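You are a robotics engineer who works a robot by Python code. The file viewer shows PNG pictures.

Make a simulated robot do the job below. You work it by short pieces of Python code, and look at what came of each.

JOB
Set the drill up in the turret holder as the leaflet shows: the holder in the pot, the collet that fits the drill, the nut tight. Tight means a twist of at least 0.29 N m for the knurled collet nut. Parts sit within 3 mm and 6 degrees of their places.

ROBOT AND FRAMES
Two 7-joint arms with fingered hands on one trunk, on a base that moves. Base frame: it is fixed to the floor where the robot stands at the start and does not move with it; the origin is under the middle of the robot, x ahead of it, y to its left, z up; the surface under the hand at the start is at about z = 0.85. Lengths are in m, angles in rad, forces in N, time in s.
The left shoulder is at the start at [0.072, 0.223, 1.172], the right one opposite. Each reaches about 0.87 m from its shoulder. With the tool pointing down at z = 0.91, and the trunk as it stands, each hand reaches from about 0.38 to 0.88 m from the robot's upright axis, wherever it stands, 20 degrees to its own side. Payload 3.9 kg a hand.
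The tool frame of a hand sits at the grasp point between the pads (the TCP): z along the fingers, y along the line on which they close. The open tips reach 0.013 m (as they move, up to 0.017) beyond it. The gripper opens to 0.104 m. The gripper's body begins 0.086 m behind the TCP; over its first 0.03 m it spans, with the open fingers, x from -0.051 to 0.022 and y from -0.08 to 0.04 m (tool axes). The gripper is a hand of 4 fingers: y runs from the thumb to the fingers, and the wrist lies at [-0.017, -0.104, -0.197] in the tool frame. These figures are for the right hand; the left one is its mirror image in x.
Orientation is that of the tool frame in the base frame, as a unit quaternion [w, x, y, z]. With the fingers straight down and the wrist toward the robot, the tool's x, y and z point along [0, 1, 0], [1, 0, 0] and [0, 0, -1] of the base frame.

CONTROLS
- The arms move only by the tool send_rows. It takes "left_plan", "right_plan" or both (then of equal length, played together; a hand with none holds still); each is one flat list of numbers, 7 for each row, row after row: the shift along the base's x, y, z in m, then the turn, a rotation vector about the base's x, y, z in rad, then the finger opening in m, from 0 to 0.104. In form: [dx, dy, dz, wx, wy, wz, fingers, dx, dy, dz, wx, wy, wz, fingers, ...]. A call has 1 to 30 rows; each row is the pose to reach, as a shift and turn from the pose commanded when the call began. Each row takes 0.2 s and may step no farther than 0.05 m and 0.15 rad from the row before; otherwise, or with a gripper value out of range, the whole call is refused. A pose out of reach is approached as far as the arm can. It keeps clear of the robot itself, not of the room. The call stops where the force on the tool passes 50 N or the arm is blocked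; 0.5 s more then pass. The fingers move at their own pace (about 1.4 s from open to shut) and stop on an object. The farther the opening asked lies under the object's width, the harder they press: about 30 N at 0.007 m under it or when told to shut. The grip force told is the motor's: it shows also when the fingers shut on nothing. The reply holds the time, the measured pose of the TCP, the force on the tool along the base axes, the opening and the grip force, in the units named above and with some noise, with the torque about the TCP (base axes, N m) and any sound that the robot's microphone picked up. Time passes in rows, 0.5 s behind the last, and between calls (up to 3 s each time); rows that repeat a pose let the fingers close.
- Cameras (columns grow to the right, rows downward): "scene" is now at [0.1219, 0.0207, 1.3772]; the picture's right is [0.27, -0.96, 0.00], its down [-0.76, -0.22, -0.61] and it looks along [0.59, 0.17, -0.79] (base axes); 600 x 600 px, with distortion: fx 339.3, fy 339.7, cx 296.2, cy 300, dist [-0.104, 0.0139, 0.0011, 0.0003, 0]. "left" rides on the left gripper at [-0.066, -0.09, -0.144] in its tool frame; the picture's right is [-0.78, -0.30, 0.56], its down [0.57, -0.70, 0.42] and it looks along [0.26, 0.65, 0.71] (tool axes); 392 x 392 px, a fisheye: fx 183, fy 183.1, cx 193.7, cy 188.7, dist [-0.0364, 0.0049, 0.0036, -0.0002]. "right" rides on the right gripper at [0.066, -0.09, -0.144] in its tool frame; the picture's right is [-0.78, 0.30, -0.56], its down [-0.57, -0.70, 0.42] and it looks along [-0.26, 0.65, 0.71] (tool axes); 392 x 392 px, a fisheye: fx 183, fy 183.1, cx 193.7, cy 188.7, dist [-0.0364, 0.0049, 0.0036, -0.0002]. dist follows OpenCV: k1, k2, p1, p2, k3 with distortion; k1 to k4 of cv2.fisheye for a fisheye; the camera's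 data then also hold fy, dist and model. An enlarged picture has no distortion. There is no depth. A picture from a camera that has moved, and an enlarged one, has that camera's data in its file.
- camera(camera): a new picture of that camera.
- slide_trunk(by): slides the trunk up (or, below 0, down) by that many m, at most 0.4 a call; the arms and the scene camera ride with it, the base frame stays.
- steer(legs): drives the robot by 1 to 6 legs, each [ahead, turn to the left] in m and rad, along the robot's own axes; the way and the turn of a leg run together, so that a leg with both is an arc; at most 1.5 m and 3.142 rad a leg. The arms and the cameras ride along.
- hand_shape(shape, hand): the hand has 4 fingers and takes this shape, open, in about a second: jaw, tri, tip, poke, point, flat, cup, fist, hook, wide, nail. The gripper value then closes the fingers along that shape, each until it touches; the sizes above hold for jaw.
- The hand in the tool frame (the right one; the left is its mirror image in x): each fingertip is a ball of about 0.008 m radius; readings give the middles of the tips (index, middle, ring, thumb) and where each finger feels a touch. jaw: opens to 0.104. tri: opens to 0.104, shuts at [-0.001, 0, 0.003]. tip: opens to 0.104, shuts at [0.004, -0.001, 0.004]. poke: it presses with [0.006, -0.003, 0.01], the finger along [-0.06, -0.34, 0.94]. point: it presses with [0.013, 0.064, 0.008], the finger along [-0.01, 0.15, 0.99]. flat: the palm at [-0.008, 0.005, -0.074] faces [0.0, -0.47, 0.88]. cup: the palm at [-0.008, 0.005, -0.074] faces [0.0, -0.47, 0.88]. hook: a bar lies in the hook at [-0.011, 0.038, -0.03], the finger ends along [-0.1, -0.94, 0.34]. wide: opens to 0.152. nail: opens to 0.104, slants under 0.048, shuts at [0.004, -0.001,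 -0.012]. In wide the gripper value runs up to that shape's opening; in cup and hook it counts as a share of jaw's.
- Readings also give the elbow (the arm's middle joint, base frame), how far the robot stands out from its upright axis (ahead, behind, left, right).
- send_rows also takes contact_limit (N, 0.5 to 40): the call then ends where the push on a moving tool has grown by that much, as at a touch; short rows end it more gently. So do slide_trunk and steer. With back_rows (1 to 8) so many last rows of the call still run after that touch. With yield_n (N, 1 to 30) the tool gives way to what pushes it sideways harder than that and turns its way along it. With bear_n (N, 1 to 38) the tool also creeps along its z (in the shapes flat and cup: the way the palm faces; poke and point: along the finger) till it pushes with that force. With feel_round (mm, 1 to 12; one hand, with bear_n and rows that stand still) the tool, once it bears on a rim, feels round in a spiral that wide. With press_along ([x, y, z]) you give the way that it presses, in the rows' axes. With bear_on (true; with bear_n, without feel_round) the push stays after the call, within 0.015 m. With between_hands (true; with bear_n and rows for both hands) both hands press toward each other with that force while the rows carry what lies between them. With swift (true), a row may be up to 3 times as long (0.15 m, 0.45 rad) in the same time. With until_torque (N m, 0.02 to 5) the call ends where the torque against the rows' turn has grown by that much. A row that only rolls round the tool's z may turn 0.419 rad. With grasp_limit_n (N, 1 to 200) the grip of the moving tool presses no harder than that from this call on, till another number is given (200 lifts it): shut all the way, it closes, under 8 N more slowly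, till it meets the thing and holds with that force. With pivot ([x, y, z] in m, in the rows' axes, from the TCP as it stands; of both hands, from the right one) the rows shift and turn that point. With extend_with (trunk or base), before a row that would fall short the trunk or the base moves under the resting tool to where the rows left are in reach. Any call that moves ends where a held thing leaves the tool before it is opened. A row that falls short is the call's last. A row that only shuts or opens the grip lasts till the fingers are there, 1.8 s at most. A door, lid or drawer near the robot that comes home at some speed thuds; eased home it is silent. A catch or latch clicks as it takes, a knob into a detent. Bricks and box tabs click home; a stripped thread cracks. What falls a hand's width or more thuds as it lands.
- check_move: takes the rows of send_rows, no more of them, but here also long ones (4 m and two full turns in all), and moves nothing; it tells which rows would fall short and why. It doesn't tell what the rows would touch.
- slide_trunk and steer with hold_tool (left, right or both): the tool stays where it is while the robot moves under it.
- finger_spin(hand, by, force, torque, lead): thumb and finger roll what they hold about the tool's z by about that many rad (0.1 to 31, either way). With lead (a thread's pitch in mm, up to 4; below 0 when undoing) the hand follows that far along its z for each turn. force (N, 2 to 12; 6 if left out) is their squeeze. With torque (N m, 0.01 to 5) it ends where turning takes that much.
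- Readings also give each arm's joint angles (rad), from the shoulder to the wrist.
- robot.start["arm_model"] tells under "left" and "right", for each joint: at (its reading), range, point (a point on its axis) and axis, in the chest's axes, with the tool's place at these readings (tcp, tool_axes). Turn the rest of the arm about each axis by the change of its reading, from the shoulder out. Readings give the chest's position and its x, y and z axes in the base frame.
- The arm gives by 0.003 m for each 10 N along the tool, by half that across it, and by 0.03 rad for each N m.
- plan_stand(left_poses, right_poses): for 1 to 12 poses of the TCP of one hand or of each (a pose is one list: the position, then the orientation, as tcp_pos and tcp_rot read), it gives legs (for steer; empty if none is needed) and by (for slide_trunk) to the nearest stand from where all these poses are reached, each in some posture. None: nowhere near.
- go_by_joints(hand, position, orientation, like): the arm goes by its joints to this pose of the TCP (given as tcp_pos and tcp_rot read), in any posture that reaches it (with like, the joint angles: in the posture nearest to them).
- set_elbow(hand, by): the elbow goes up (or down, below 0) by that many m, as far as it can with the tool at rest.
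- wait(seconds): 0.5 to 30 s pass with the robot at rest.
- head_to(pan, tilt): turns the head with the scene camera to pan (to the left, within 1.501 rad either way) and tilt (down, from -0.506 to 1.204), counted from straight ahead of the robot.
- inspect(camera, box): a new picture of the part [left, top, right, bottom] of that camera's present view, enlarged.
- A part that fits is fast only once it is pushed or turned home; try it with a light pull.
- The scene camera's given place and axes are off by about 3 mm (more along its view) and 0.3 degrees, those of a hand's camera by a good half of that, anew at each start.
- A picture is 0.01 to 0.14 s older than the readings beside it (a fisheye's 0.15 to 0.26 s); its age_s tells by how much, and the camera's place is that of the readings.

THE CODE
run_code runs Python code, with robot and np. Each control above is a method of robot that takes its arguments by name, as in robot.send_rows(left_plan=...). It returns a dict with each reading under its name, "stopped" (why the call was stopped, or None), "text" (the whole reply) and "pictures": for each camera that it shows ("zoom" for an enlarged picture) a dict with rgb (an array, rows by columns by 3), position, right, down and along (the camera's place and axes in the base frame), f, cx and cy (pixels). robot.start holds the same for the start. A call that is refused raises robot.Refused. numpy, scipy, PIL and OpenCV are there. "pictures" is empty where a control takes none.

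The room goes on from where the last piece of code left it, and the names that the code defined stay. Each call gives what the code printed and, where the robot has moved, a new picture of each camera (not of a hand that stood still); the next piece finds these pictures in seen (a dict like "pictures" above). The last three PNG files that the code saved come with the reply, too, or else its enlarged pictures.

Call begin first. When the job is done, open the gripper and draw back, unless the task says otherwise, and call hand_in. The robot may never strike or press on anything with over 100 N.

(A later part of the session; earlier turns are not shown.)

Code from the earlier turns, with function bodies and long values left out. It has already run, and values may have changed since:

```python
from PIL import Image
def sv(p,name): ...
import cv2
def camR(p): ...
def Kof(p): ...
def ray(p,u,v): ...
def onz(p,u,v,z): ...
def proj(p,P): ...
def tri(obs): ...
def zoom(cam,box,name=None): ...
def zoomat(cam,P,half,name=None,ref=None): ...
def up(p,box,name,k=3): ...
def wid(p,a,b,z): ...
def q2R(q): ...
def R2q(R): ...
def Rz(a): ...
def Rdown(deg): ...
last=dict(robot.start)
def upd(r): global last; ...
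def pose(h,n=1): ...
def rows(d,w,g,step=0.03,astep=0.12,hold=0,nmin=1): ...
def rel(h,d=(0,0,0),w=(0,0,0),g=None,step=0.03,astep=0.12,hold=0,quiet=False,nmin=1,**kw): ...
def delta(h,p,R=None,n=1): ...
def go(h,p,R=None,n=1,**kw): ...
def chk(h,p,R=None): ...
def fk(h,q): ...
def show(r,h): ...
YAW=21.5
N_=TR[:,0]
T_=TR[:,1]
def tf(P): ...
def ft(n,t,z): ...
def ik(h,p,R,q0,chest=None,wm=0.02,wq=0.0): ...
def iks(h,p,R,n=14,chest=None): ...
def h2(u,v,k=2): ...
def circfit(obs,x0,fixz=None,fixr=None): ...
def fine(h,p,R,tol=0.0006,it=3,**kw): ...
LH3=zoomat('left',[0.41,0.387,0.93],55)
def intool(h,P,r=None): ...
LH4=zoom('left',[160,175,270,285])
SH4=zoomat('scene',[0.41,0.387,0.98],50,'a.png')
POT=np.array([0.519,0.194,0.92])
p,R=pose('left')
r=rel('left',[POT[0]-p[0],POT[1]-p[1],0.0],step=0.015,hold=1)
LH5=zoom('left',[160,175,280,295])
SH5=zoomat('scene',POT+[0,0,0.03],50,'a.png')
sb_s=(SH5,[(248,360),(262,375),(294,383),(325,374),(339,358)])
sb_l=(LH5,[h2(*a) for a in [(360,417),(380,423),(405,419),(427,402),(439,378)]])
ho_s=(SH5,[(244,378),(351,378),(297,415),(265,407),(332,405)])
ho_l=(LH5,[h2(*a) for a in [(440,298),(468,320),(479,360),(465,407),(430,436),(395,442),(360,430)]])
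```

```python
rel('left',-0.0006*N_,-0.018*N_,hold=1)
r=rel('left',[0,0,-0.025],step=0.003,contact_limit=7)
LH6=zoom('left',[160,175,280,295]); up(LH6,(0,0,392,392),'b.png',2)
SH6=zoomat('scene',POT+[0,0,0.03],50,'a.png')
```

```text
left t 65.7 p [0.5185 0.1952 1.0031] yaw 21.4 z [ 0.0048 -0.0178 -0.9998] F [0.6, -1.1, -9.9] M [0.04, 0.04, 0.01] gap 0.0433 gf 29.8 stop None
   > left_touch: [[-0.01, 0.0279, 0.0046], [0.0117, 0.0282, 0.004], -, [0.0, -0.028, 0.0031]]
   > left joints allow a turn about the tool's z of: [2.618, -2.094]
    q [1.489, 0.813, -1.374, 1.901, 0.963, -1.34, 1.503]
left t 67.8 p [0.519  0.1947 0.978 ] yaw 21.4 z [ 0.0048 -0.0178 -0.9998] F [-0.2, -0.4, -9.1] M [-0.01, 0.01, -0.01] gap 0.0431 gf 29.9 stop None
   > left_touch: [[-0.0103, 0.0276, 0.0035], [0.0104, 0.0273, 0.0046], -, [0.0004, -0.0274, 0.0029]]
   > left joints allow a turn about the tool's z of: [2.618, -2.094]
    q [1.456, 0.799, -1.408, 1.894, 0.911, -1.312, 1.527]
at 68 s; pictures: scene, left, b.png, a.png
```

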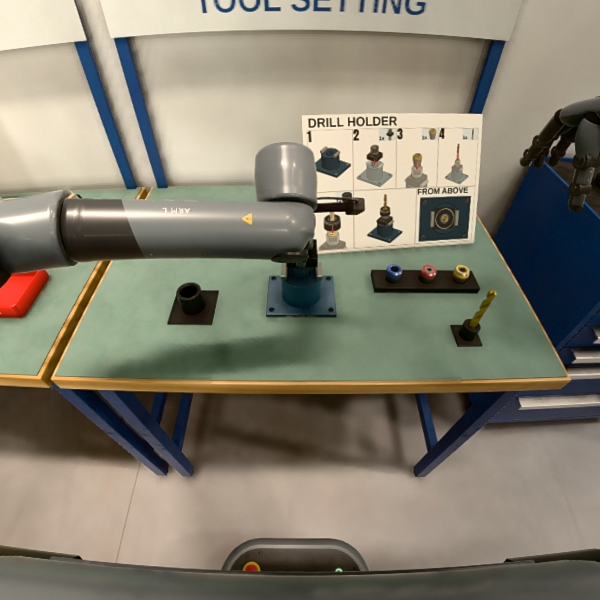

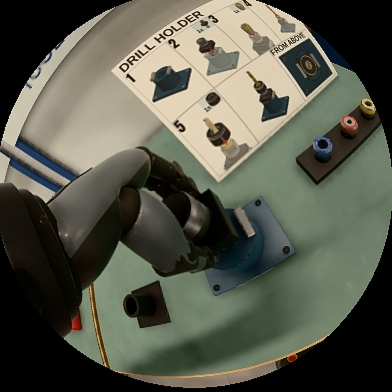

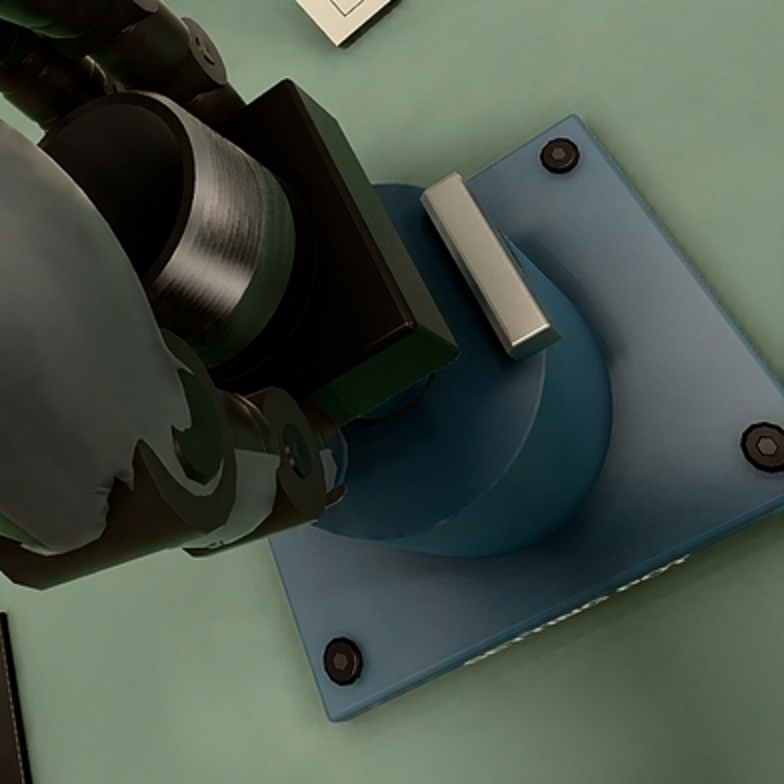

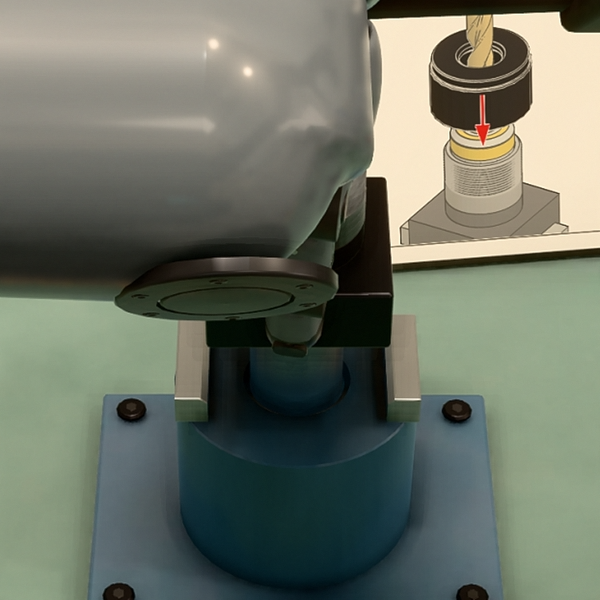

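```python
r=rel('left',[0,0,-0.030],step=0.003,contact_limit=7)
if not r['stopped']: r=rel('left',[0,0,-0.014],step=0.001,contact_limit=8)
show(upd(robot.wait(seconds=1)),'left')
LH7=zoom('left',[160,175,280,295]); up(LH7,(0,0,392,392),'b.png',2)
SH7=zoomat('scene',POT+[0,0,0.03],50,'a.png')
```

```text
left t 70.2 p [0.519  0.1946 0.948 ] yaw 21.4 z [ 0.002  -0.0183 -0.9998] F [-0.8, -0.4, -9.6] M [0.03, 0.02, 0.05] gap 0.0431 gf 30.1 stop None
   > left_touch: [[-0.0104, 0.0287, 0.0042], [0.0097, 0.0281, 0.004], -, [0.0002, -0.0281, 0.003]]
   > left joints allow a turn about the tool's z of: [2.618, -2.094]
    q [1.407, 0.78, -1.44, 1.88, 0.845, -1.283, 1.552]
left t 73.6 p [0.519  0.195  0.9392] yaw 21.4 z [ 0.002  -0.0183 -0.9998] F [0.0, 0.0, -7.4] M [-0.03, 0.04, -0.04] gap 0.0432 gf 29.8 stop stopped in row 14 (left hand): the force on the tool changed by as much as was asked; the commanded pose now lies on the row's line, as far along as the tool got
   > left_touch: [[-0.0094, 0.0288, 0.0036], [0.0114, 0.0284, 0.004], -, [-0.0002, -0.0269, 0.0037]]
   > left joints allow a turn about the tool's z of: [2.618, -2.094]
   > stopped in row 14 (left hand): the force on the tool changed by as much as was asked; the commanded pose now lies on the row's line, as far along as the tool got
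    q [1.408, 0.775, -1.471, 1.871, 0.834, -1.26, 1.569]
left t 74.6 p [0.519  0.1948 0.9392] yaw 21.4 z [ 0.002  -0.0183 -0.9998] F [0.47, 0.31, -6.8] M [-0.01, 0.03, 0.04] gap 0.0431 gf 30.3 stop None
   > left_touch: [[-0.0097, 0.0285, 0.0042], [0.0111, 0.0294, 0.0043], -, [-0.0003, -0.026, 0.0031]]
    q [1.408, 0.773, -1.471, 1.873, 0.833, -1.26, 1.571]
at 75 s; pictures: scene, left, b.png, a.png
```

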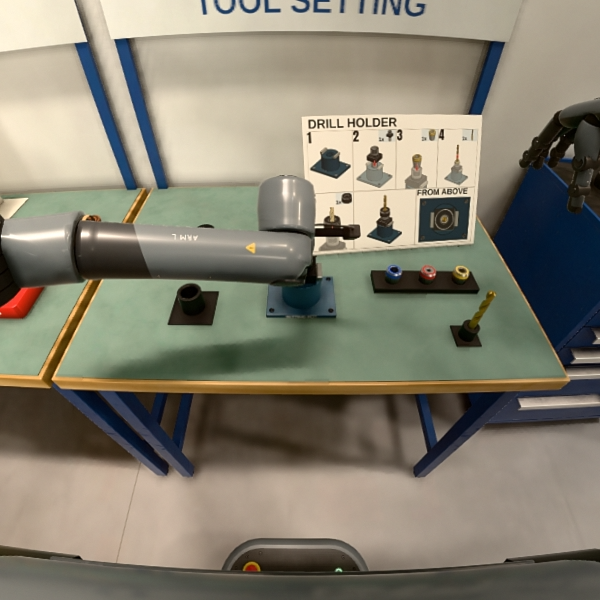

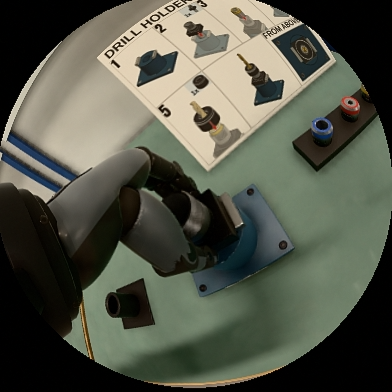

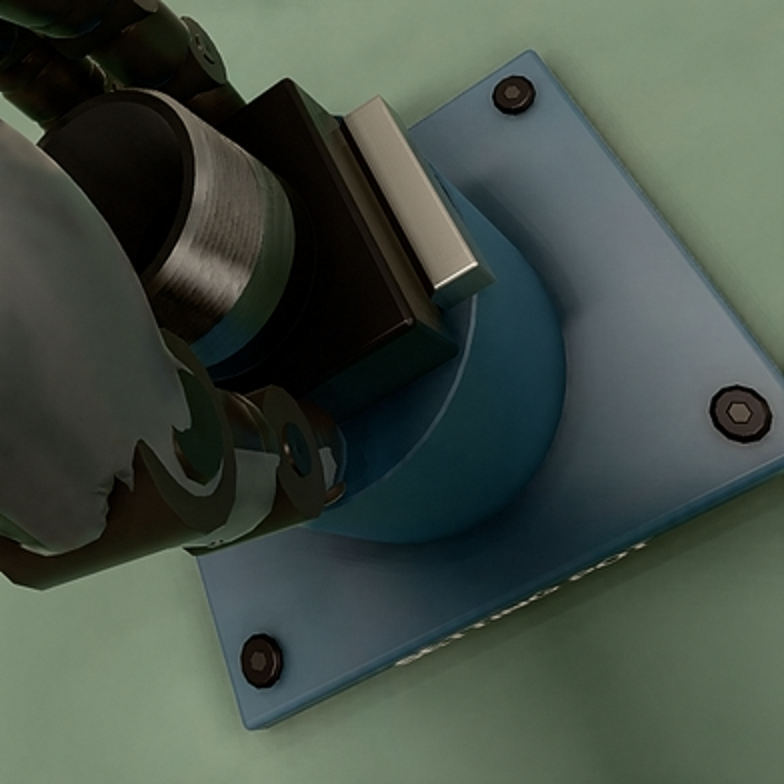

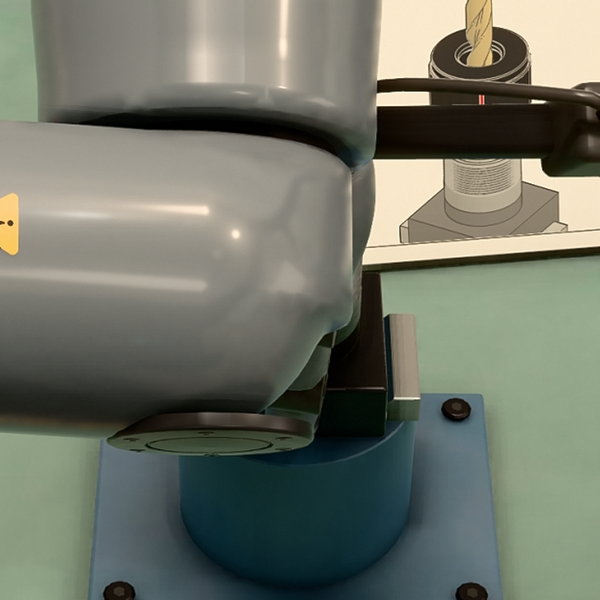

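```python
r=rel('left',[0,0,-0.0015],hold=3)
r=rel('left',g=0.085,hold=2)
r=rel('left',[0,0,0.075],step=0.015,hold=1)
LH8=zoomat('left',POT+[0,0,0.035],45); up(LH8,(0,0,392,392),'b.png',2)
go('left',ft(0.60,0.20,1.06),Rdown(YAW),hold=1)
SH8=zoomat('scene',POT+[0,0,0.02],50,'a.png')
```

```text
left t 75.4 p [0.519  0.1947 0.9391] yaw 21.4 z [ 0.002  -0.0183 -0.9998] F [0.09, 0.58, -4.91] M [-0.03, 0.04, 0.03] gap 0.0431 gf 30.3 stop None
   > left_touch: [[-0.0104, 0.0291, 0.0048], [0.0105, 0.0286, 0.0045], -, [-0.0001, -0.0277, 0.0031]]
   > left joints allow a turn about the tool's z of: [2.618, -2.094]
    q [1.408, 0.773, -1.471, 1.871, 0.831, -1.26, 1.571]
left t 78.7 p [0.5175 0.1949 0.9396] yaw 21.4 z [ 0.0059 -0.0162 -0.9999] F [0.24, 0.16, -1.06] M [0.01, 0.01, 0.01] gap 0.0864 gf 0.1 stop None
   > left joints allow a turn about the tool's z of: [2.618, -2.094]
    q [1.407, 0.777, -1.47, 1.874, 0.829, -1.26, 1.569]
left t 80.4 p [0.5176 0.1949 1.0115] yaw 21.4 z [ 0.0059 -0.0162 -0.9999] F [0.3, 1.1, 0.2] M [-0.04, -0.01, -0.01] gap 0.0865 gf 0.0 stop None
   > left joints allow a turn about the tool's z of: [2.618, -2.094]
    q [1.515, 0.822, -1.391, 1.902, 0.983, -1.33, 1.508]
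left t 83.0 p [0.4878 0.4062 1.06  ] yaw 21.3 z [ 0.0022 -0.0039 -1.    ] F [-0.4, 0.0, 0.1] M [-0.02, 0.0, 0.01] gap 0.0865 gf 0.1 stop None
   > left joints allow a turn about the tool's z of: [2.094, -2.269]
    q [1.417, 1.281, -1.265, 1.895, 1.187, -1.154, 1.04]
at 83 s; pictures: scene, left, b.png, a.png
```

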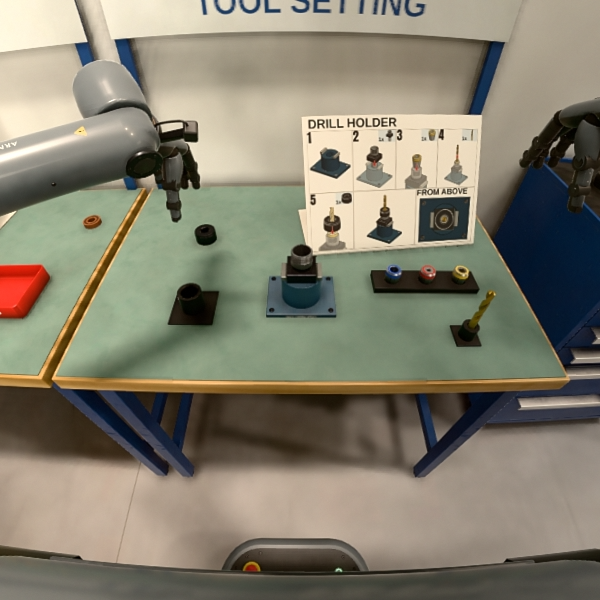

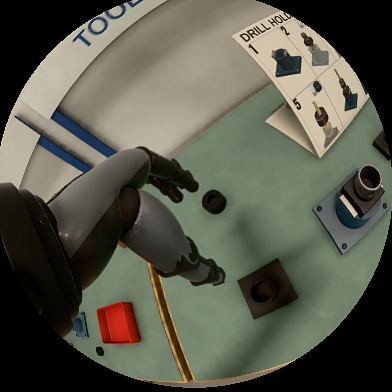

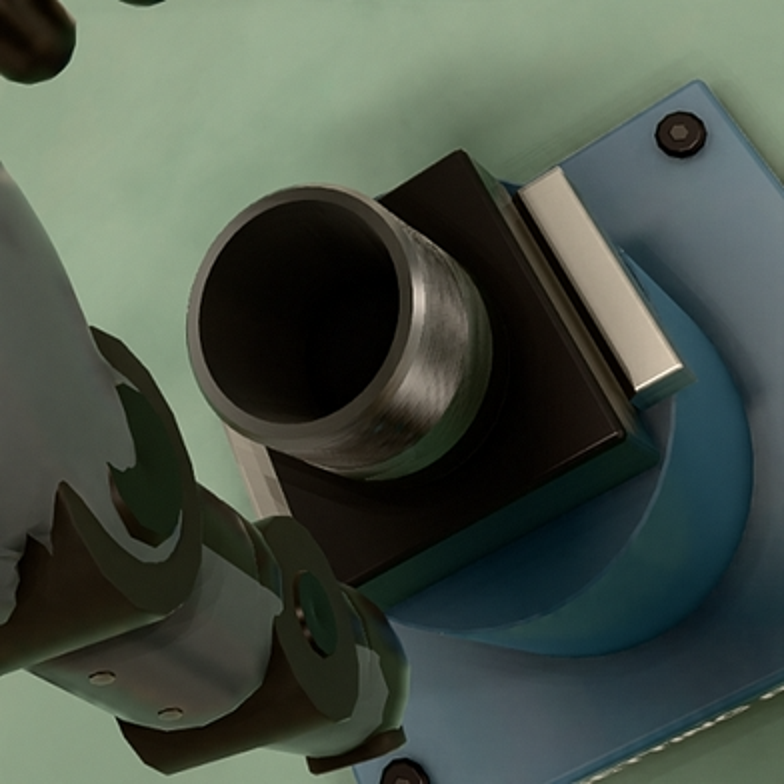

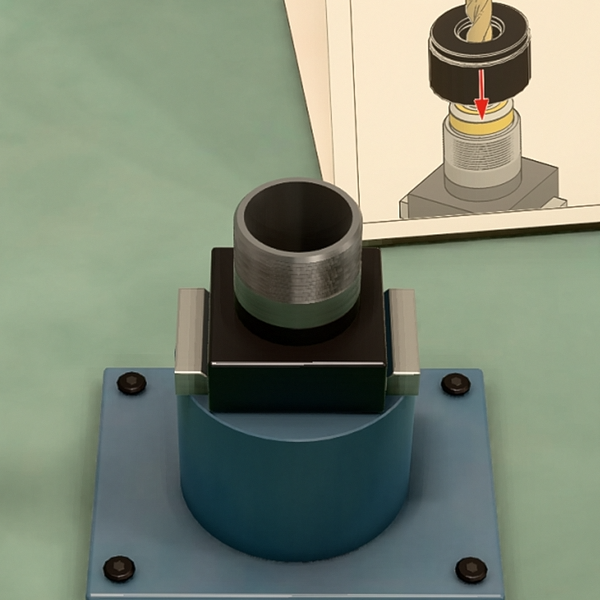

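```python
ol=(LH8,[h2(*a) for a in [(200,320),(400,290),(305,199),(285,423)]])
os_=(SH8,[(243,216),(353,216),(298,181),(298,252)])
x0=np.array([0.519,0.194,0.975,0.017])
print(circfit([ol,os_],x0)); print(circfit([ol],x0,fixz=0.975),circfit([os_],x0,fixz=0.975))
for yaw in (YAW,YAW+25):
  print('yaw',yaw)
  for nm,p in [('potR',[0.519,0.194,1.0]),('potR hi',[0.519,0.194,1.12]),('col',[0.683,-0.111,0.89]),('drill',[0.55,-0.145,0.95]),('drill hi',[0.55,-0.145,1.12])]:
    print(nm)
    for q,m,el in iks('right',p,Rdown(yaw),n=10)[:2]: print('  ',q.round(2),round(m,2),tf(el).round(2))
SC=zoomat('scene',[0.683,-0.111,0.88],50,'a.png')
SD=zoomat('scene',[0.55,-0.145,0.91],50,'b.png')
```

```text
(array([0.5196, 0.1948, 0.9748, 0.0169]), np.float64(0.0004439551229442236))
(array([0.5196, 0.195 , 0.975 , 0.0171]), np.float64(1.5463531981389778e-05)) (array([0.5194, 0.1945, 0.975 , 0.0167]), np.float64(0.00012203414673998131))
yaw 21.5
potR
   [ 1.79  0.85 -1.61  1.58 -1.84  1.1  -1.91] 0.91 [ 0.3  -0.32  1.28]
   [ 1.56  0.87 -1.48  1.93  0.99 -1.28  1.53] 0.58 [ 0.3  -0.34  1.23]
potR hi
   [ 1.94  0.91 -1.53  1.5  -1.65  1.24 -2.09] 0.77 [ 0.28 -0.32  1.33]
   [ 1.85  0.94 -1.48  1.89  1.31 -1.31  1.41] 0.63 [ 0.28 -0.34  1.31]
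col
   [ 0.71  1.33 -0.91  1.76  0.96 -0.86  0.77] 0.75 [ 0.16 -0.48  1.13]
   [ 1.14  1.41 -1.38  1.42 -1.65  0.65 -2.78] 0.22 [ 0.18 -0.47  1.2 ]
drill
   [ 0.51  1.86 -0.67  1.99 -1.71  0.73 -2.57] 0.43 [ 0.06 -0.5   1.25]
   [-0.09  1.59 -0.09  2.3   0.97 -0.97  0.9 ] 0.21 [ 0.04 -0.51  1.17]
drill hi
   [ 0.12  1.8   0.19  1.86 -1.49  1.19 -2.75] 0.25 [ 0.05 -0.5   1.25]
   [ 0.76  2.06 -0.53  2.28  1.66 -0.98  0.76] 0.23 [ 0.03 -0.48  1.3 ]
yaw 46.5
potR
   [ 1.37  0.93 -1.28  1.94  1.04 -1.1   0.99] 0.58 [ 0.29 -0.37  1.19]
   [ 1.66  0.95 -1.52  1.58 -1.7   0.89 -2.49] 0.51 [ 0.29 -0.36  1.26]
potR hi
   [ 1.68  1.   -1.29  1.89  1.37 -1.16  0.91] 0.63 [ 0.28 -0.36  1.27]
   [ 1.76  0.98 -1.36  1.5  -1.55  1.1  -2.62] 0.38 [ 0.28 -0.35  1.29]
col
   [ 0.63  1.24 -0.67  1.64  1.35 -0.88  0.  ] 0.88 [ 0.16 -0.48  1.11]
   [ 1.25  1.4  -1.67  1.3  -0.87  0.54  2.5 ] 0.5 [ 0.19 -0.47  1.21]
drill
   [-0.1   1.51  0.03  2.2   1.36 -0.91  0.21] 0.31 [ 0.04 -0.51  1.15]
   [ 2.07 -0.11  2.3   1.88 -1.15 -1.39 -1.84] 0.27 [ 0.29 -0.09  1.28]
drill hi
   [ 0.02  1.72  0.35  2.11  1.78 -1.17  0.18] 0.41 [ 0.05 -0.51  1.22]
   [ 2.33 -0.09  2.12  1.8  -1.46 -1.54 -1.59] 0.32 [ 0.25 -0.08  1.35]
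at 83 s; pictures: a.png, b.png
```

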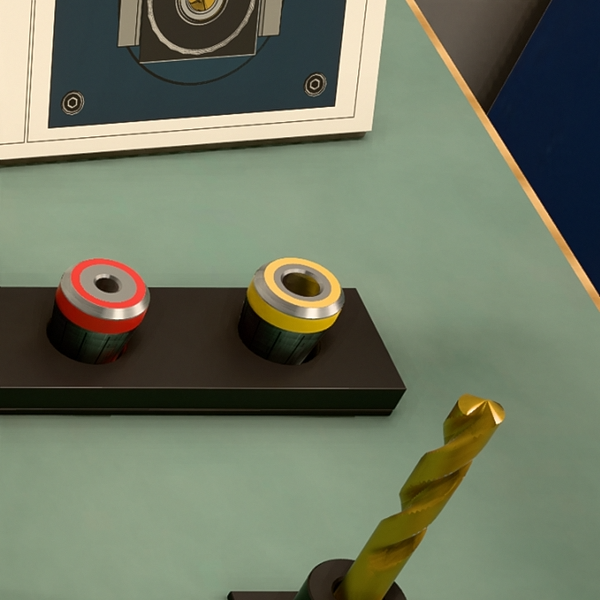

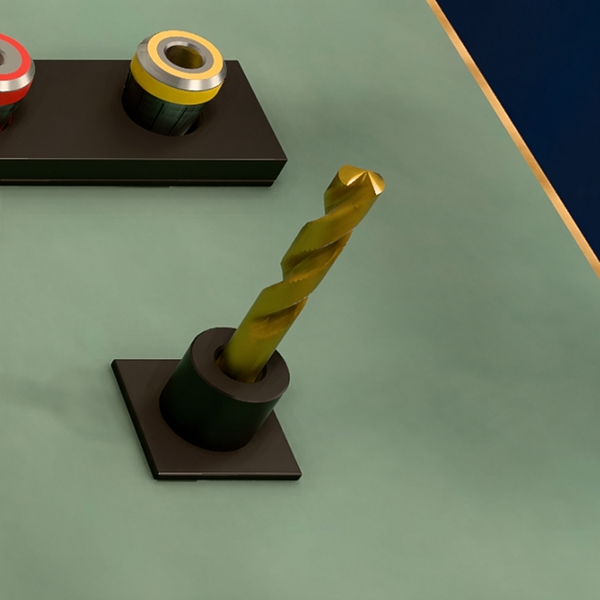

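```python
NOSE=np.array([0.5195,0.1948,0.975])
r=upd(robot.hand_shape(shape='tri',hand='right'))
YR=8.0
go('right',[0.683,-0.111,1.06],Rdown(YR),g=0.07)
go('right',[0.683,-0.111,0.95],Rdown(YR),step=0.02,hold=3)
R0=robot.camera(camera='right')['pictures']['right']
RC=zoomat('right',[0.683,-0.111,0.885],33,None,R0); up(RC,(0,0,392,392),'a.png',2)
RD1=zoomat('right',[0.55,-0.145,0.92],50,None,R0); up(RD1,(0,0,392,392),'b.png',2)
```

```text
right t 86.0 p [ 0.6843 -0.1098  1.0597] yaw 8.2 z [-0.003   0.0026 -1.    ] F [0.1, 0.4, 0.9] M [0.0, 0.01, -0.04] gap 0.0689 gf 0.1 stop None
   > right joints allow a turn about the tool's z of: [2.094, -0.175]
    q [1.005, 1.381, -0.691, 1.463, -1.904, 1.26, -2.597]
right t 88.4 p [ 0.6831 -0.1123  0.9503] yaw 7.7 z [-0.0015  0.0013 -1.    ] F [0.14, 0.03, -0.01] M [-0.01, 0.0, -0.01] gap 0.0689 gf 0.1 stop None
   > right joints allow a turn about the tool's z of: [2.269, -0.349]
    q [0.846, 1.344, -0.763, 1.496, -2.002, 1.063, -2.503]
at 88 s; pictures: scene, right, a.png, b.png
```

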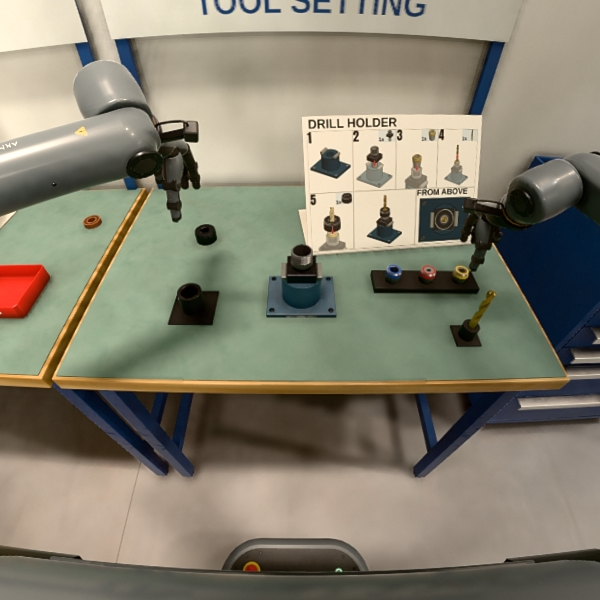

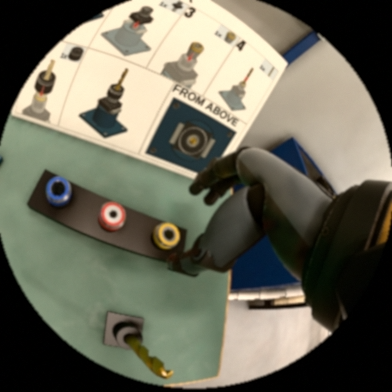

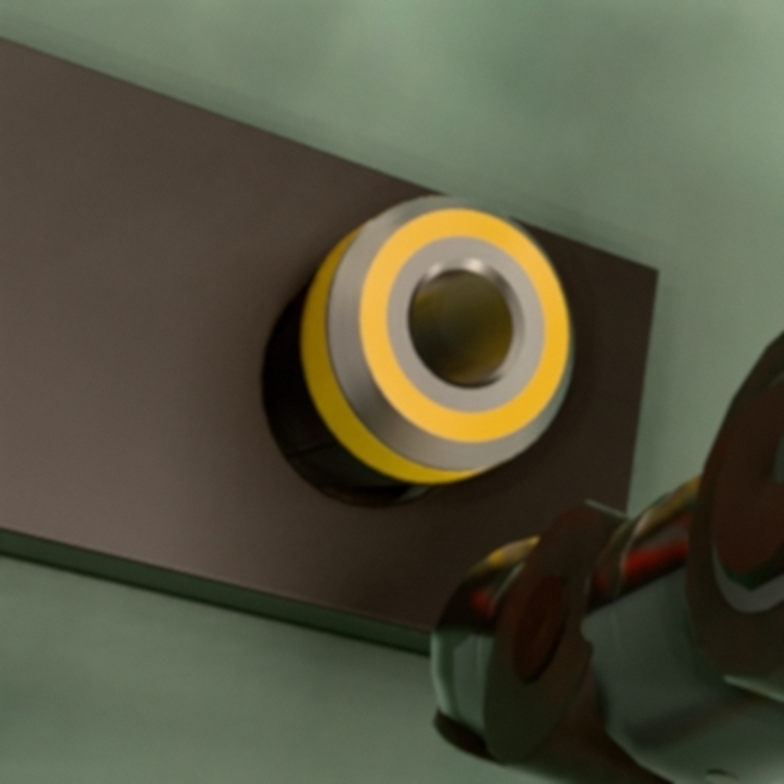

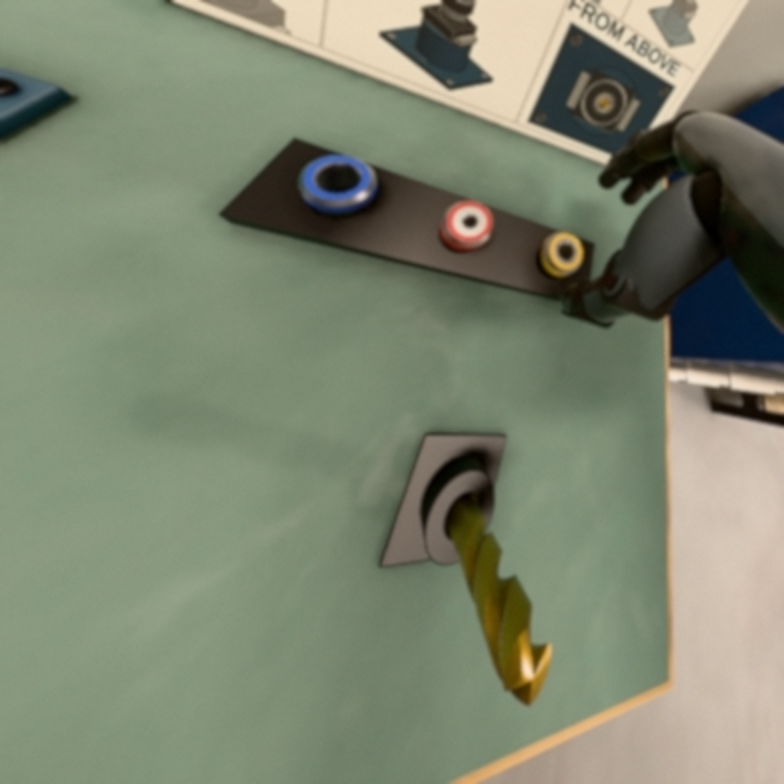

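```python
oc=(RC,[h2(*a) for a in [(361,318),(570,332),(455,208),(476,442)]])
oc2=(SC,[(263,277),(339,286),(297,257),(305,307)])
x0=np.array([0.683,-0.111,0.892,0.013])
c=circfit([oc,oc2],x0);print(c); zc=c[0][2]
print(circfit([oc],x0,fixz=zc),circfit([oc2],x0,fixz=zc))
print('bore',circfit([(RC,[h2(*a) for a in [(409,324),(514,330),(458,269),(466,386)]])],x0,fixz=zc-0.001))
for z in (zc-0.003,zc-0.004,zc-0.005):
    print('band top',z,circfit([(RC,[h2(*a) for a in [(328,330),(345,255),(370,437),(460,470),(574,340)]])],x0,fixz=z)[0],circfit([(SC,[(248,290),(270,312),(305,320),(344,300)])],x0,fixz=z)[0])
for z in (zc-0.009,zc-0.011,zc-0.013):
    print('band bot',z,circfit([(RC,[h2(*a) for a in [(301,345),(315,277),(340,440),(435,484)]])],x0,fixz=z)[0],circfit([(SC,[(245,302),(268,325),(300,333),(339,317)])],x0,fixz=z)[0])
print('rack corner',tri([(RC,*h2(659,270)),(SC,357,289)]))
print('tip',tri([(RD1,*h2(533,675)),(SD,364,172)]))
print('stand top',tri([(RD1,*h2(460,515)),(SD,241,364)]))
print('stand corner',tri([(RD1,*h2(426,434)),(SD,112,360)]),tri([(RD1,*h2(380,566)),(SD,156,475)]))
```

```text
(array([ 0.692 , -0.1139,  0.8834,  0.0143]), np.float64(0.0008900169567045771))
(array([ 0.692 , -0.1145,  0.8834,  0.0144]), np.float64(2.179961355172795e-05)) (array([ 0.692 , -0.1132,  0.8834,  0.0142]), np.float64(0.00011640208811192904))
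bore (array([ 0.6915, -0.1144,  0.8824,  0.0072]), np.float64(4.9551007635277936e-06))
band top 0.88035114364557 [ 0.6914 -0.1144  0.8804  0.017 ] [ 0.6912 -0.1116  0.8804  0.0184]
band top 0.87935114364557 [ 0.6919 -0.1146  0.8794  0.0171] [ 0.6925 -0.1118  0.8794  0.0184]
band top 0.87835114364557 [ 0.6924 -0.1149  0.8784  0.0172] [ 0.6937 -0.1121  0.8784  0.0184]
band bot 0.87435114364557 [ 0.691  -0.114   0.8744  0.0172] [ 0.6903 -0.1126  0.8744  0.018 ]
band bot 0.87235114364557 [ 0.692  -0.1145  0.8724  0.0173] [ 0.6927 -0.1132  0.8724  0.0181]
band bot 0.87035114364557 [ 0.6929 -0.115   0.8704  0.0175] [ 0.6952 -0.1137  0.8704  0.0182]
rack corner (array([ 0.7347, -0.1439,  0.8523]), [np.float64(0.000297470681555343), np.float64(0.0002974706815555453)])
tip (array([ 0.5469, -0.1424,  0.973 ]), [np.float64(0.0009385932917599861), np.float64(0.000938593291760009)])
stand top (array([ 0.5468, -0.1426,  0.8762]), [np.float64(0.0001616423138815184), np.float64(0.0001616423138815587)])
stand corner (array([ 0.5616, -0.1105,  0.8444]), [np.float64(0.0006409909344577314), np.float64(0.0006409909344577573)]) (array([ 0.5152, -0.1288,  0.8446]), [np.float64(0.0006684696316980596), np.float64(0.0006684696316982293)])
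at 88 s; pictures: none, as the robot has not moved
```

```python
rel('right',-0.12*T_+[0,0,0.01],step=0.02,hold=4)
R0=robot.camera(camera='right')['pictures']['right']
RC2=zoomat('right',[0.685,-0.111,0.885],33,None,R0); up(RC2,(0,0,392,392),'a.png',2)
RD2=zoomat('right',[0.547,-0.143,0.92],40,None,R0); up(RD2,(0,0,392,392),'b.png',2)
```

```text
right t 90.7 p [ 0.7253 -0.223   0.9596] yaw 8.0 z [ 0.0028  0.0002 -1.    ] F [-0.08, -0.32, 0.2] M [0.03, 0.01, 0.03] gap 0.0689 gf 0.0 stop None
   > right joints allow a turn about the tool's z of: [1.92, 0.0]
    q [0.754, 1.435, -0.707, 1.257, -1.761, 0.941, -2.871]
at 91 s; pictures: scene, right, a.png, b.png
```

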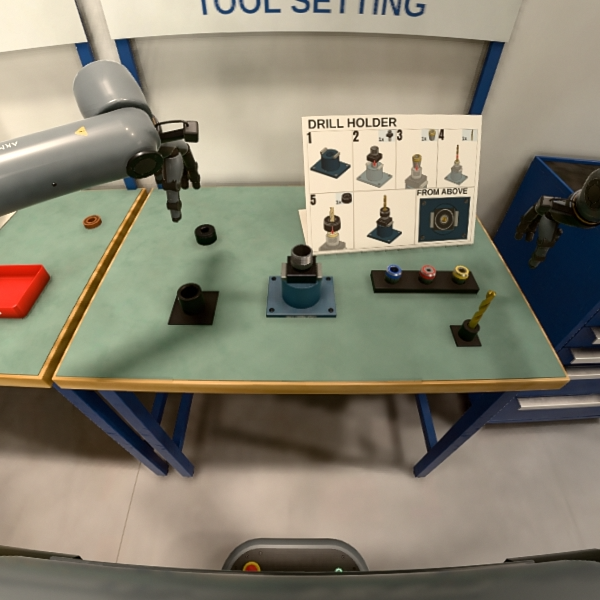

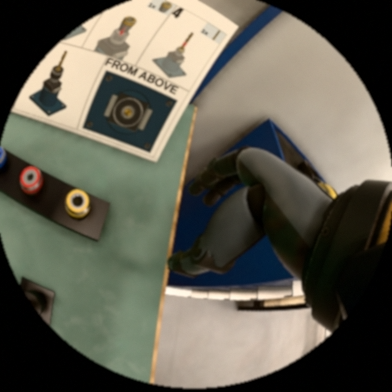

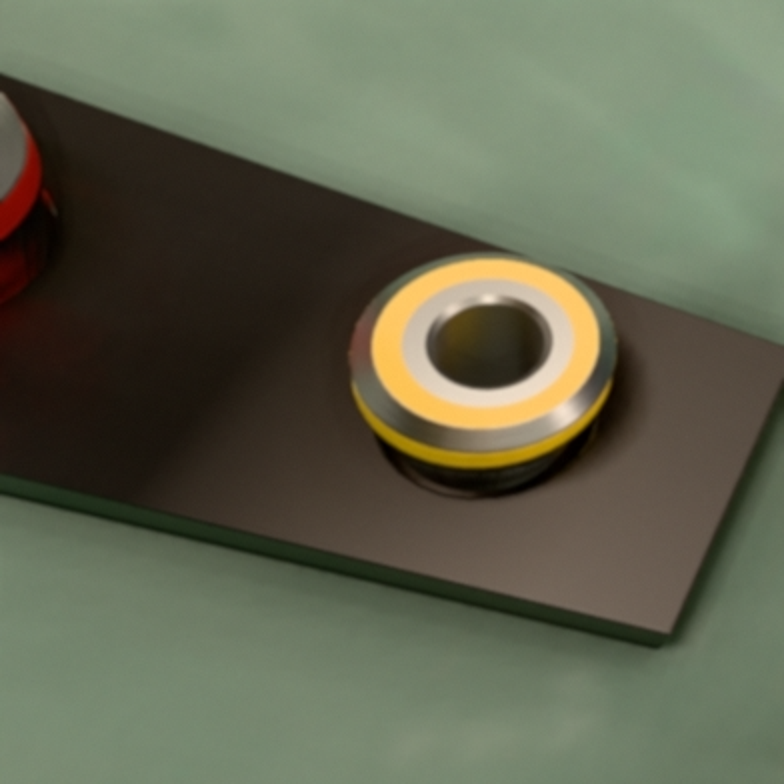

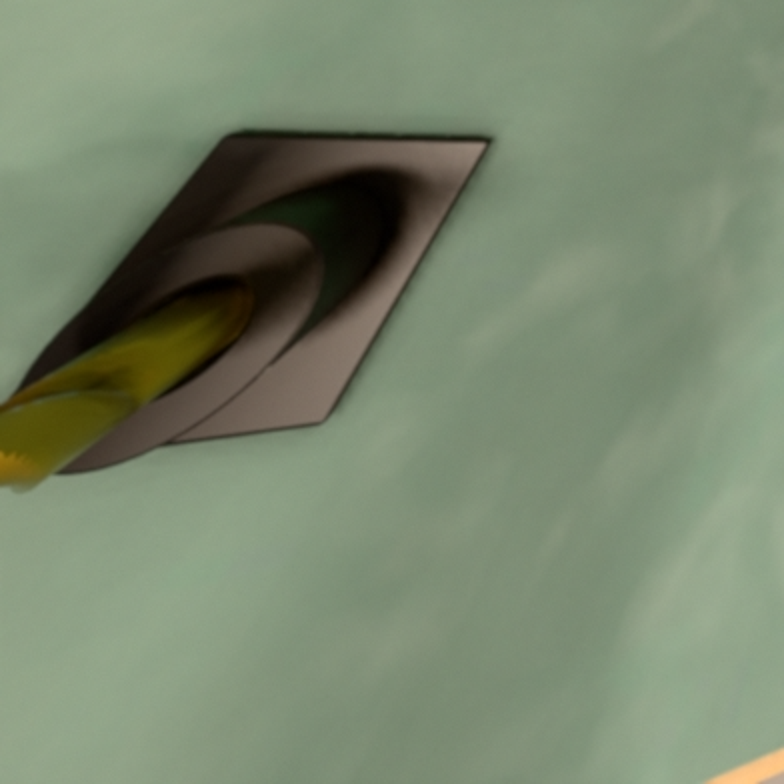

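```python
oc3=(RC2,[h2(*a) for a in [(371,347),(599,340),(492,258),(478,429)]])
for o in ([oc,oc3],[oc2,oc3],[oc,oc2,oc3]): print(circfit(o,x0))
for o in (oc,oc2,oc3): print(circfit([o],x0,fixz=0.891)[0])
print('stand corner',tri([(RD1,*h2(506,435)),(RD2,*h2(491,140))]),tri([(RD1,*h2(426,434)),(RD2,*h2(228,135))]))
for p,pts in [(RD1,[h2(506,435),h2(426,434),h2(380,566)]),(RD2,[h2(491,140),h2(228,135),h2(326,421)]),(SD,[(112,360),(156,475),(301,475)])]:
    print([onz(p,*a,0.853) for a in pts])
```

```text
(array([ 0.6875, -0.1121,  0.8922,  0.0138]), np.float64(0.00015694095721720258))
(array([ 0.6887, -0.1114,  0.8865,  0.0142]), np.float64(0.001132521529820886))
(array([ 0.6891, -0.1122,  0.8866,  0.0142]), np.float64(0.0019540855997009342))
[ 0.6881 -0.1124  0.891   0.0139]
[ 0.6825 -0.111   0.891   0.014 ]
[ 0.6879 -0.1117  0.891   0.014 ]
stand corner (array([ 0.5799, -0.1557,  0.8488]), [np.float64(0.00029809761592112496), np.float64(0.0002980976159213978)]) (array([ 0.5618, -0.11  ,  0.8501]), [np.float64(0.00034165737862762024), np.float64(0.0003416573786277401)])
[array([ 0.5802, -0.1539,  0.853 ]), array([ 0.5624, -0.1093,  0.853 ]), array([ 0.5175, -0.1271,  0.853 ])]
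[array([ 0.5804, -0.156 ,  0.853 ]), array([ 0.5622, -0.1108,  0.853 ]), array([ 0.535 , -0.1741,  0.853 ])]
[array([ 0.5536, -0.1076,  0.853 ]), array([ 0.5081, -0.1257,  0.853 ]), array([ 0.5263, -0.1716,  0.853 ])]
at 91 s; pictures: none, as the robot has not moved
```

```python
COL=np.array([0.6875,-0.112,0.892]); RR=Rdown(YR)
Pg=COL-0.001*RR[:,1]+[0,0,-0.003]
go('right',Pg+[0,0,0.06],RR,g=0.056,step=0.02,quiet=True)
go('right',Pg+[0,0,0.022],RR,step=0.01,hold=2)
RC3=zoomat('right',COL,33); up(RC3,(0,0,392,392),'a.png',2)
fine('right',Pg,RR,contact_limit=4,step=0.005)
print(last['right_fingertips'])
RC4=zoomat('right',COL,33); up(RC4,(0,0,392,392),'b.png',2)
z=zoomat('scene',COL,50,'c.png')
```

```text
right t 94.7 p [ 0.6867 -0.1128  0.9126] yaw 8.0 z [ 0.0028  0.0002 -1.    ] F [-0.14, 0.4, -0.2] M [0.0, -0.02, 0.0] gap 0.0551 gf 0.1 stop None
   > right joints allow a turn about the tool's z of: [2.094, -0.175]
    q [0.819, 1.307, -0.801, 1.464, -2.047, 0.993, -2.485]
right t 99.8 p [ 0.686  -0.1131  0.8891] yaw 8.4 z [-0.0004  0.0056 -1.    ] F [-0.04, -0.16, 0.02] M [0.01, 0.0, 0.01] gap 0.0551 gf 0.1 stop None
   > right joints allow a turn about the tool's z of: [2.094, -0.175]
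    q [0.789, 1.29, -0.815, 1.447, -2.056, 0.946, -2.489]
[[0.0106, 0.0363, 0.0044], [-0.0109, 0.0362, 0.0041], [-0.0297, -0.0068, -0.0528], [0.0004, -0.0372, 0.003]]
at 100 s; pictures: scene, right, a.png, b.png, c.png
```

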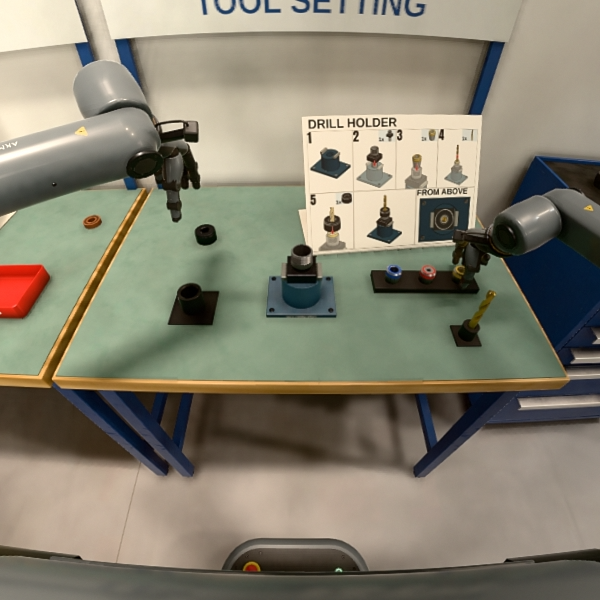

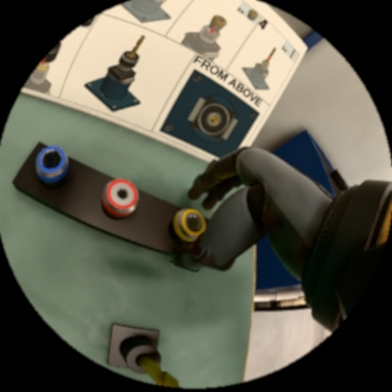

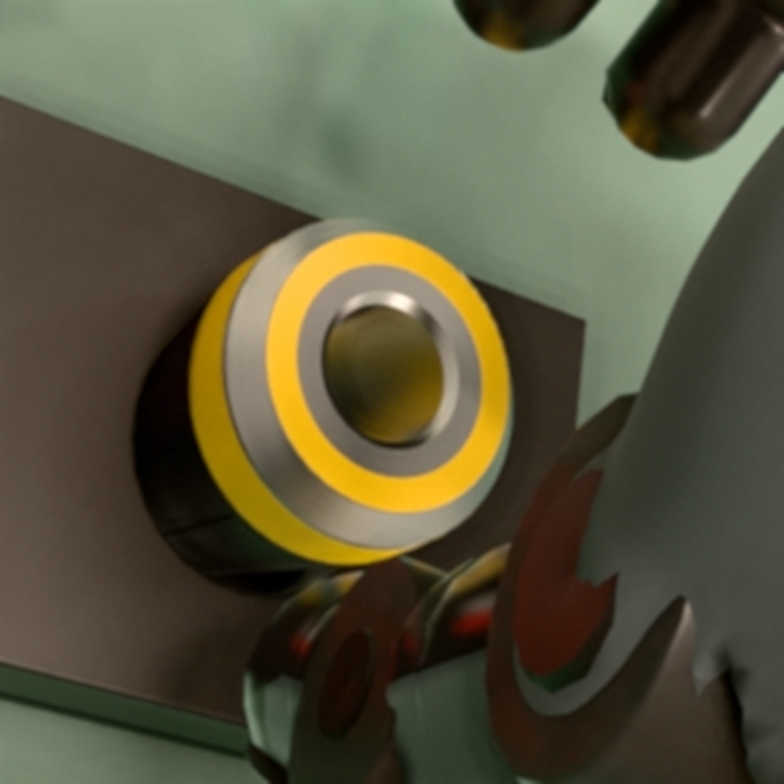

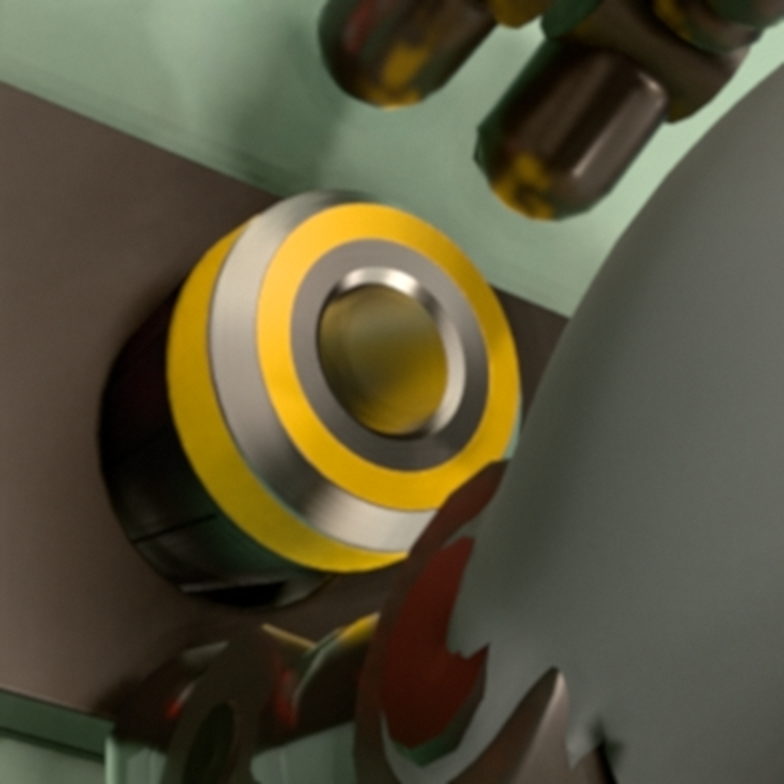

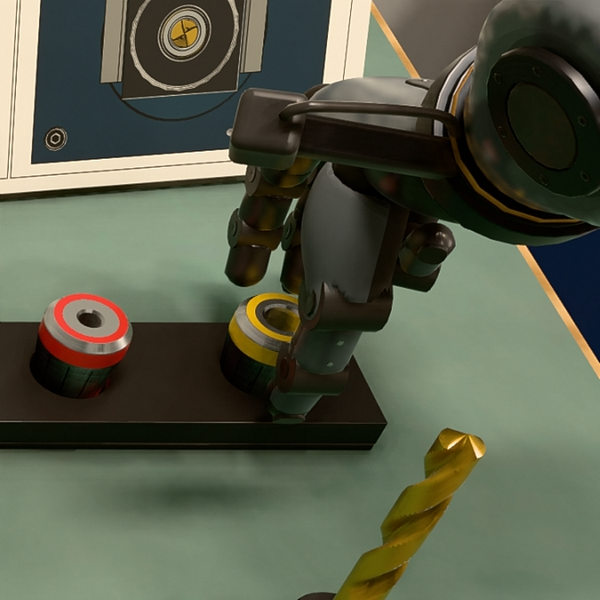

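```python
def tips(h,r=None):
    r=r or last; return np.array(r[h+'_tcp_pos'])+np.array(r[h+'_fingertips'])@q2R(r[h+'_tcp_rot']).T
def overlay(p,circles,name,k=2,pts=None):
    im=cv2.resize(np.asarray(p['rgb']).astype('uint8'),None,fx=k,fy=k,interpolation=cv2.INTER_CUBIC).copy()
    for c,rr,ball in circles:
        a=np.linspace(0,2*np.pi,48)
        if ball:
            d=np.array(c)-p['position'];d/=np.linalg.norm(d);e1=np.cross(d,[0,0,1]);e1/=np.linalg.norm(e1);e2=np.cross(d,e1)
        else: e1,e2=np.eye(3)[:2]
        uv=(proj(p,np.array(c)+rr*(np.outer(np.cos(a),e1)+np.outer(np.sin(a),e2)))+.5)*k-.5
        for u,v in uv: cv2.circle(im,(int(round(u)),int(round(v))),1,(255,0,255) if ball else (0,255,255),-1)
    Image.fromarray(im).save(name)
T=tips('right')
oc4=(RC4,[h2(*a) for a in [(258,330),(521,390),(360,203),(420,511)]])
oc5=(RC3,[h2(*a) for a in [(267,360),(509,390),(375,233),(400,513)]])
print(circfit([oc,oc3,oc4,oc5],x0))
for o in (oc4,oc5): print(circfit([o],x0,fixz=0.892)[0])
c=circfit([oc4],x0,fixz=0.892)[0][:3]; print(intool('right',c))
overlay(RC4,[(T[0],0.008,1),(T[1],0.008,1),(T[3],0.008,1),(c,0.0138,0),(c-[0,0,0.004],0.0165,0),(c-[0,0,0.011],0.0165,0)],'b.png')
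```

```text
(array([ 0.6879, -0.1116,  0.8914,  0.0139]), np.float64(0.0012609240776203685))
[ 0.6889 -0.1111  0.892   0.0139]
[ 0.6866 -0.1109  0.892   0.0136]
[ 0.0016  0.0031 -0.0029]
at 100 s; pictures: b.png
```

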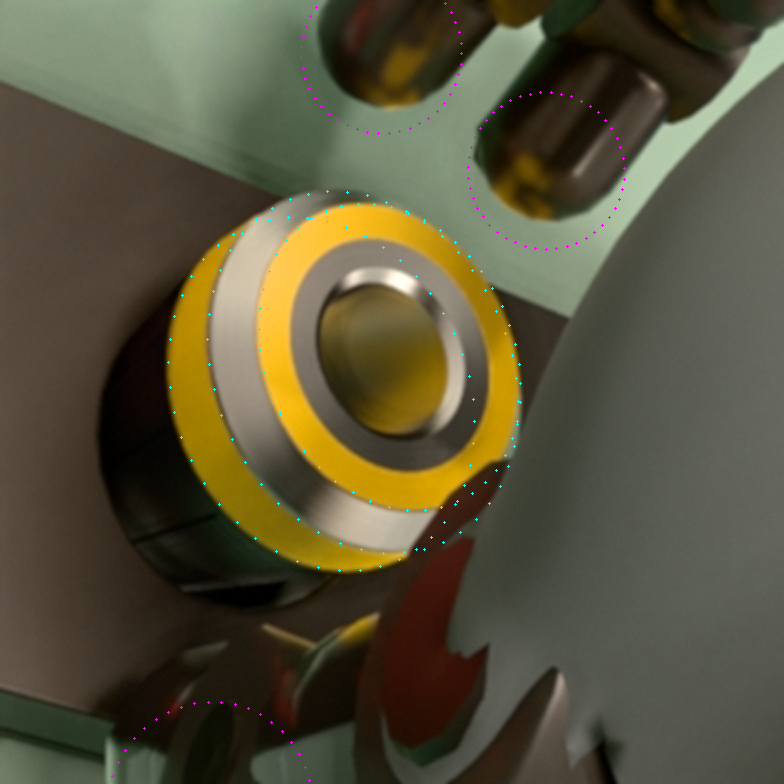

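```python
rel('right',g=0.038,hold=1,quiet=True)
r=rel('right',g=0.0,hold=5,grasp_limit_n=14); print(r['right_fingertips'])
r=rel('right',[0,0,0.008],step=0.002,hold=3); print(r['right_fingertips'])
RC5=zoomat('right',np.array(r['right_tcp_pos']),33); up(RC5,(0,0,392,392),'b.png',2)
z=zoomat('scene',COL,50,'c.png')
```

```text
right t 103.6 p [ 0.6859 -0.1129  0.8891] yaw 8.4 z [-0.0004  0.0056 -1.    ] F [-0.11, 0.21, 0.04] M [0.0, 0.05, -0.02] gap 0.0242 gf 12.2 stop None
   > right_touch: [[0.0059, 0.0148, 0.0031], [-0.0074, 0.0126, 0.0027], -, [0.0004, -0.0169, 0.0035]]
   > right joints allow a turn about the tool's z of: [2.094, -0.175]
    q [0.789, 1.29, -0.815, 1.447, -2.056, 0.946, -2.487]
[[0.0094, 0.0194, 0.003], [-0.012, 0.0162, 0.0026], [-0.0297, -0.0062, -0.0631], [-0.0004, -0.0232, 0.0031]]
right t 105.1 p [ 0.6861 -0.1133  0.8969] yaw 8.4 z [-0.0004  0.0056 -1.    ] F [0.28, -0.01, -1.46] M [-0.06, -0.01, 0.02] gap 0.0232 gf 13.7 stop None
   > right_touch: [[0.0057, 0.0156, 0.0037], [-0.0079, 0.0121, 0.0047], -, [-0.0015, -0.0169, 0.0026]]
   > right joints allow a turn about the tool's z of: [2.094, -0.175]
    q [0.796, 1.299, -0.81, 1.456, -2.047, 0.958, -2.491]
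[[0.0085, 0.0191, 0.004], [-0.0107, 0.016, 0.0042], [-0.0304, -0.0049, -0.0648], [-0.0013, -0.0224, 0.0027]]
at 105 s; pictures: scene, right, b.png, c.png
```

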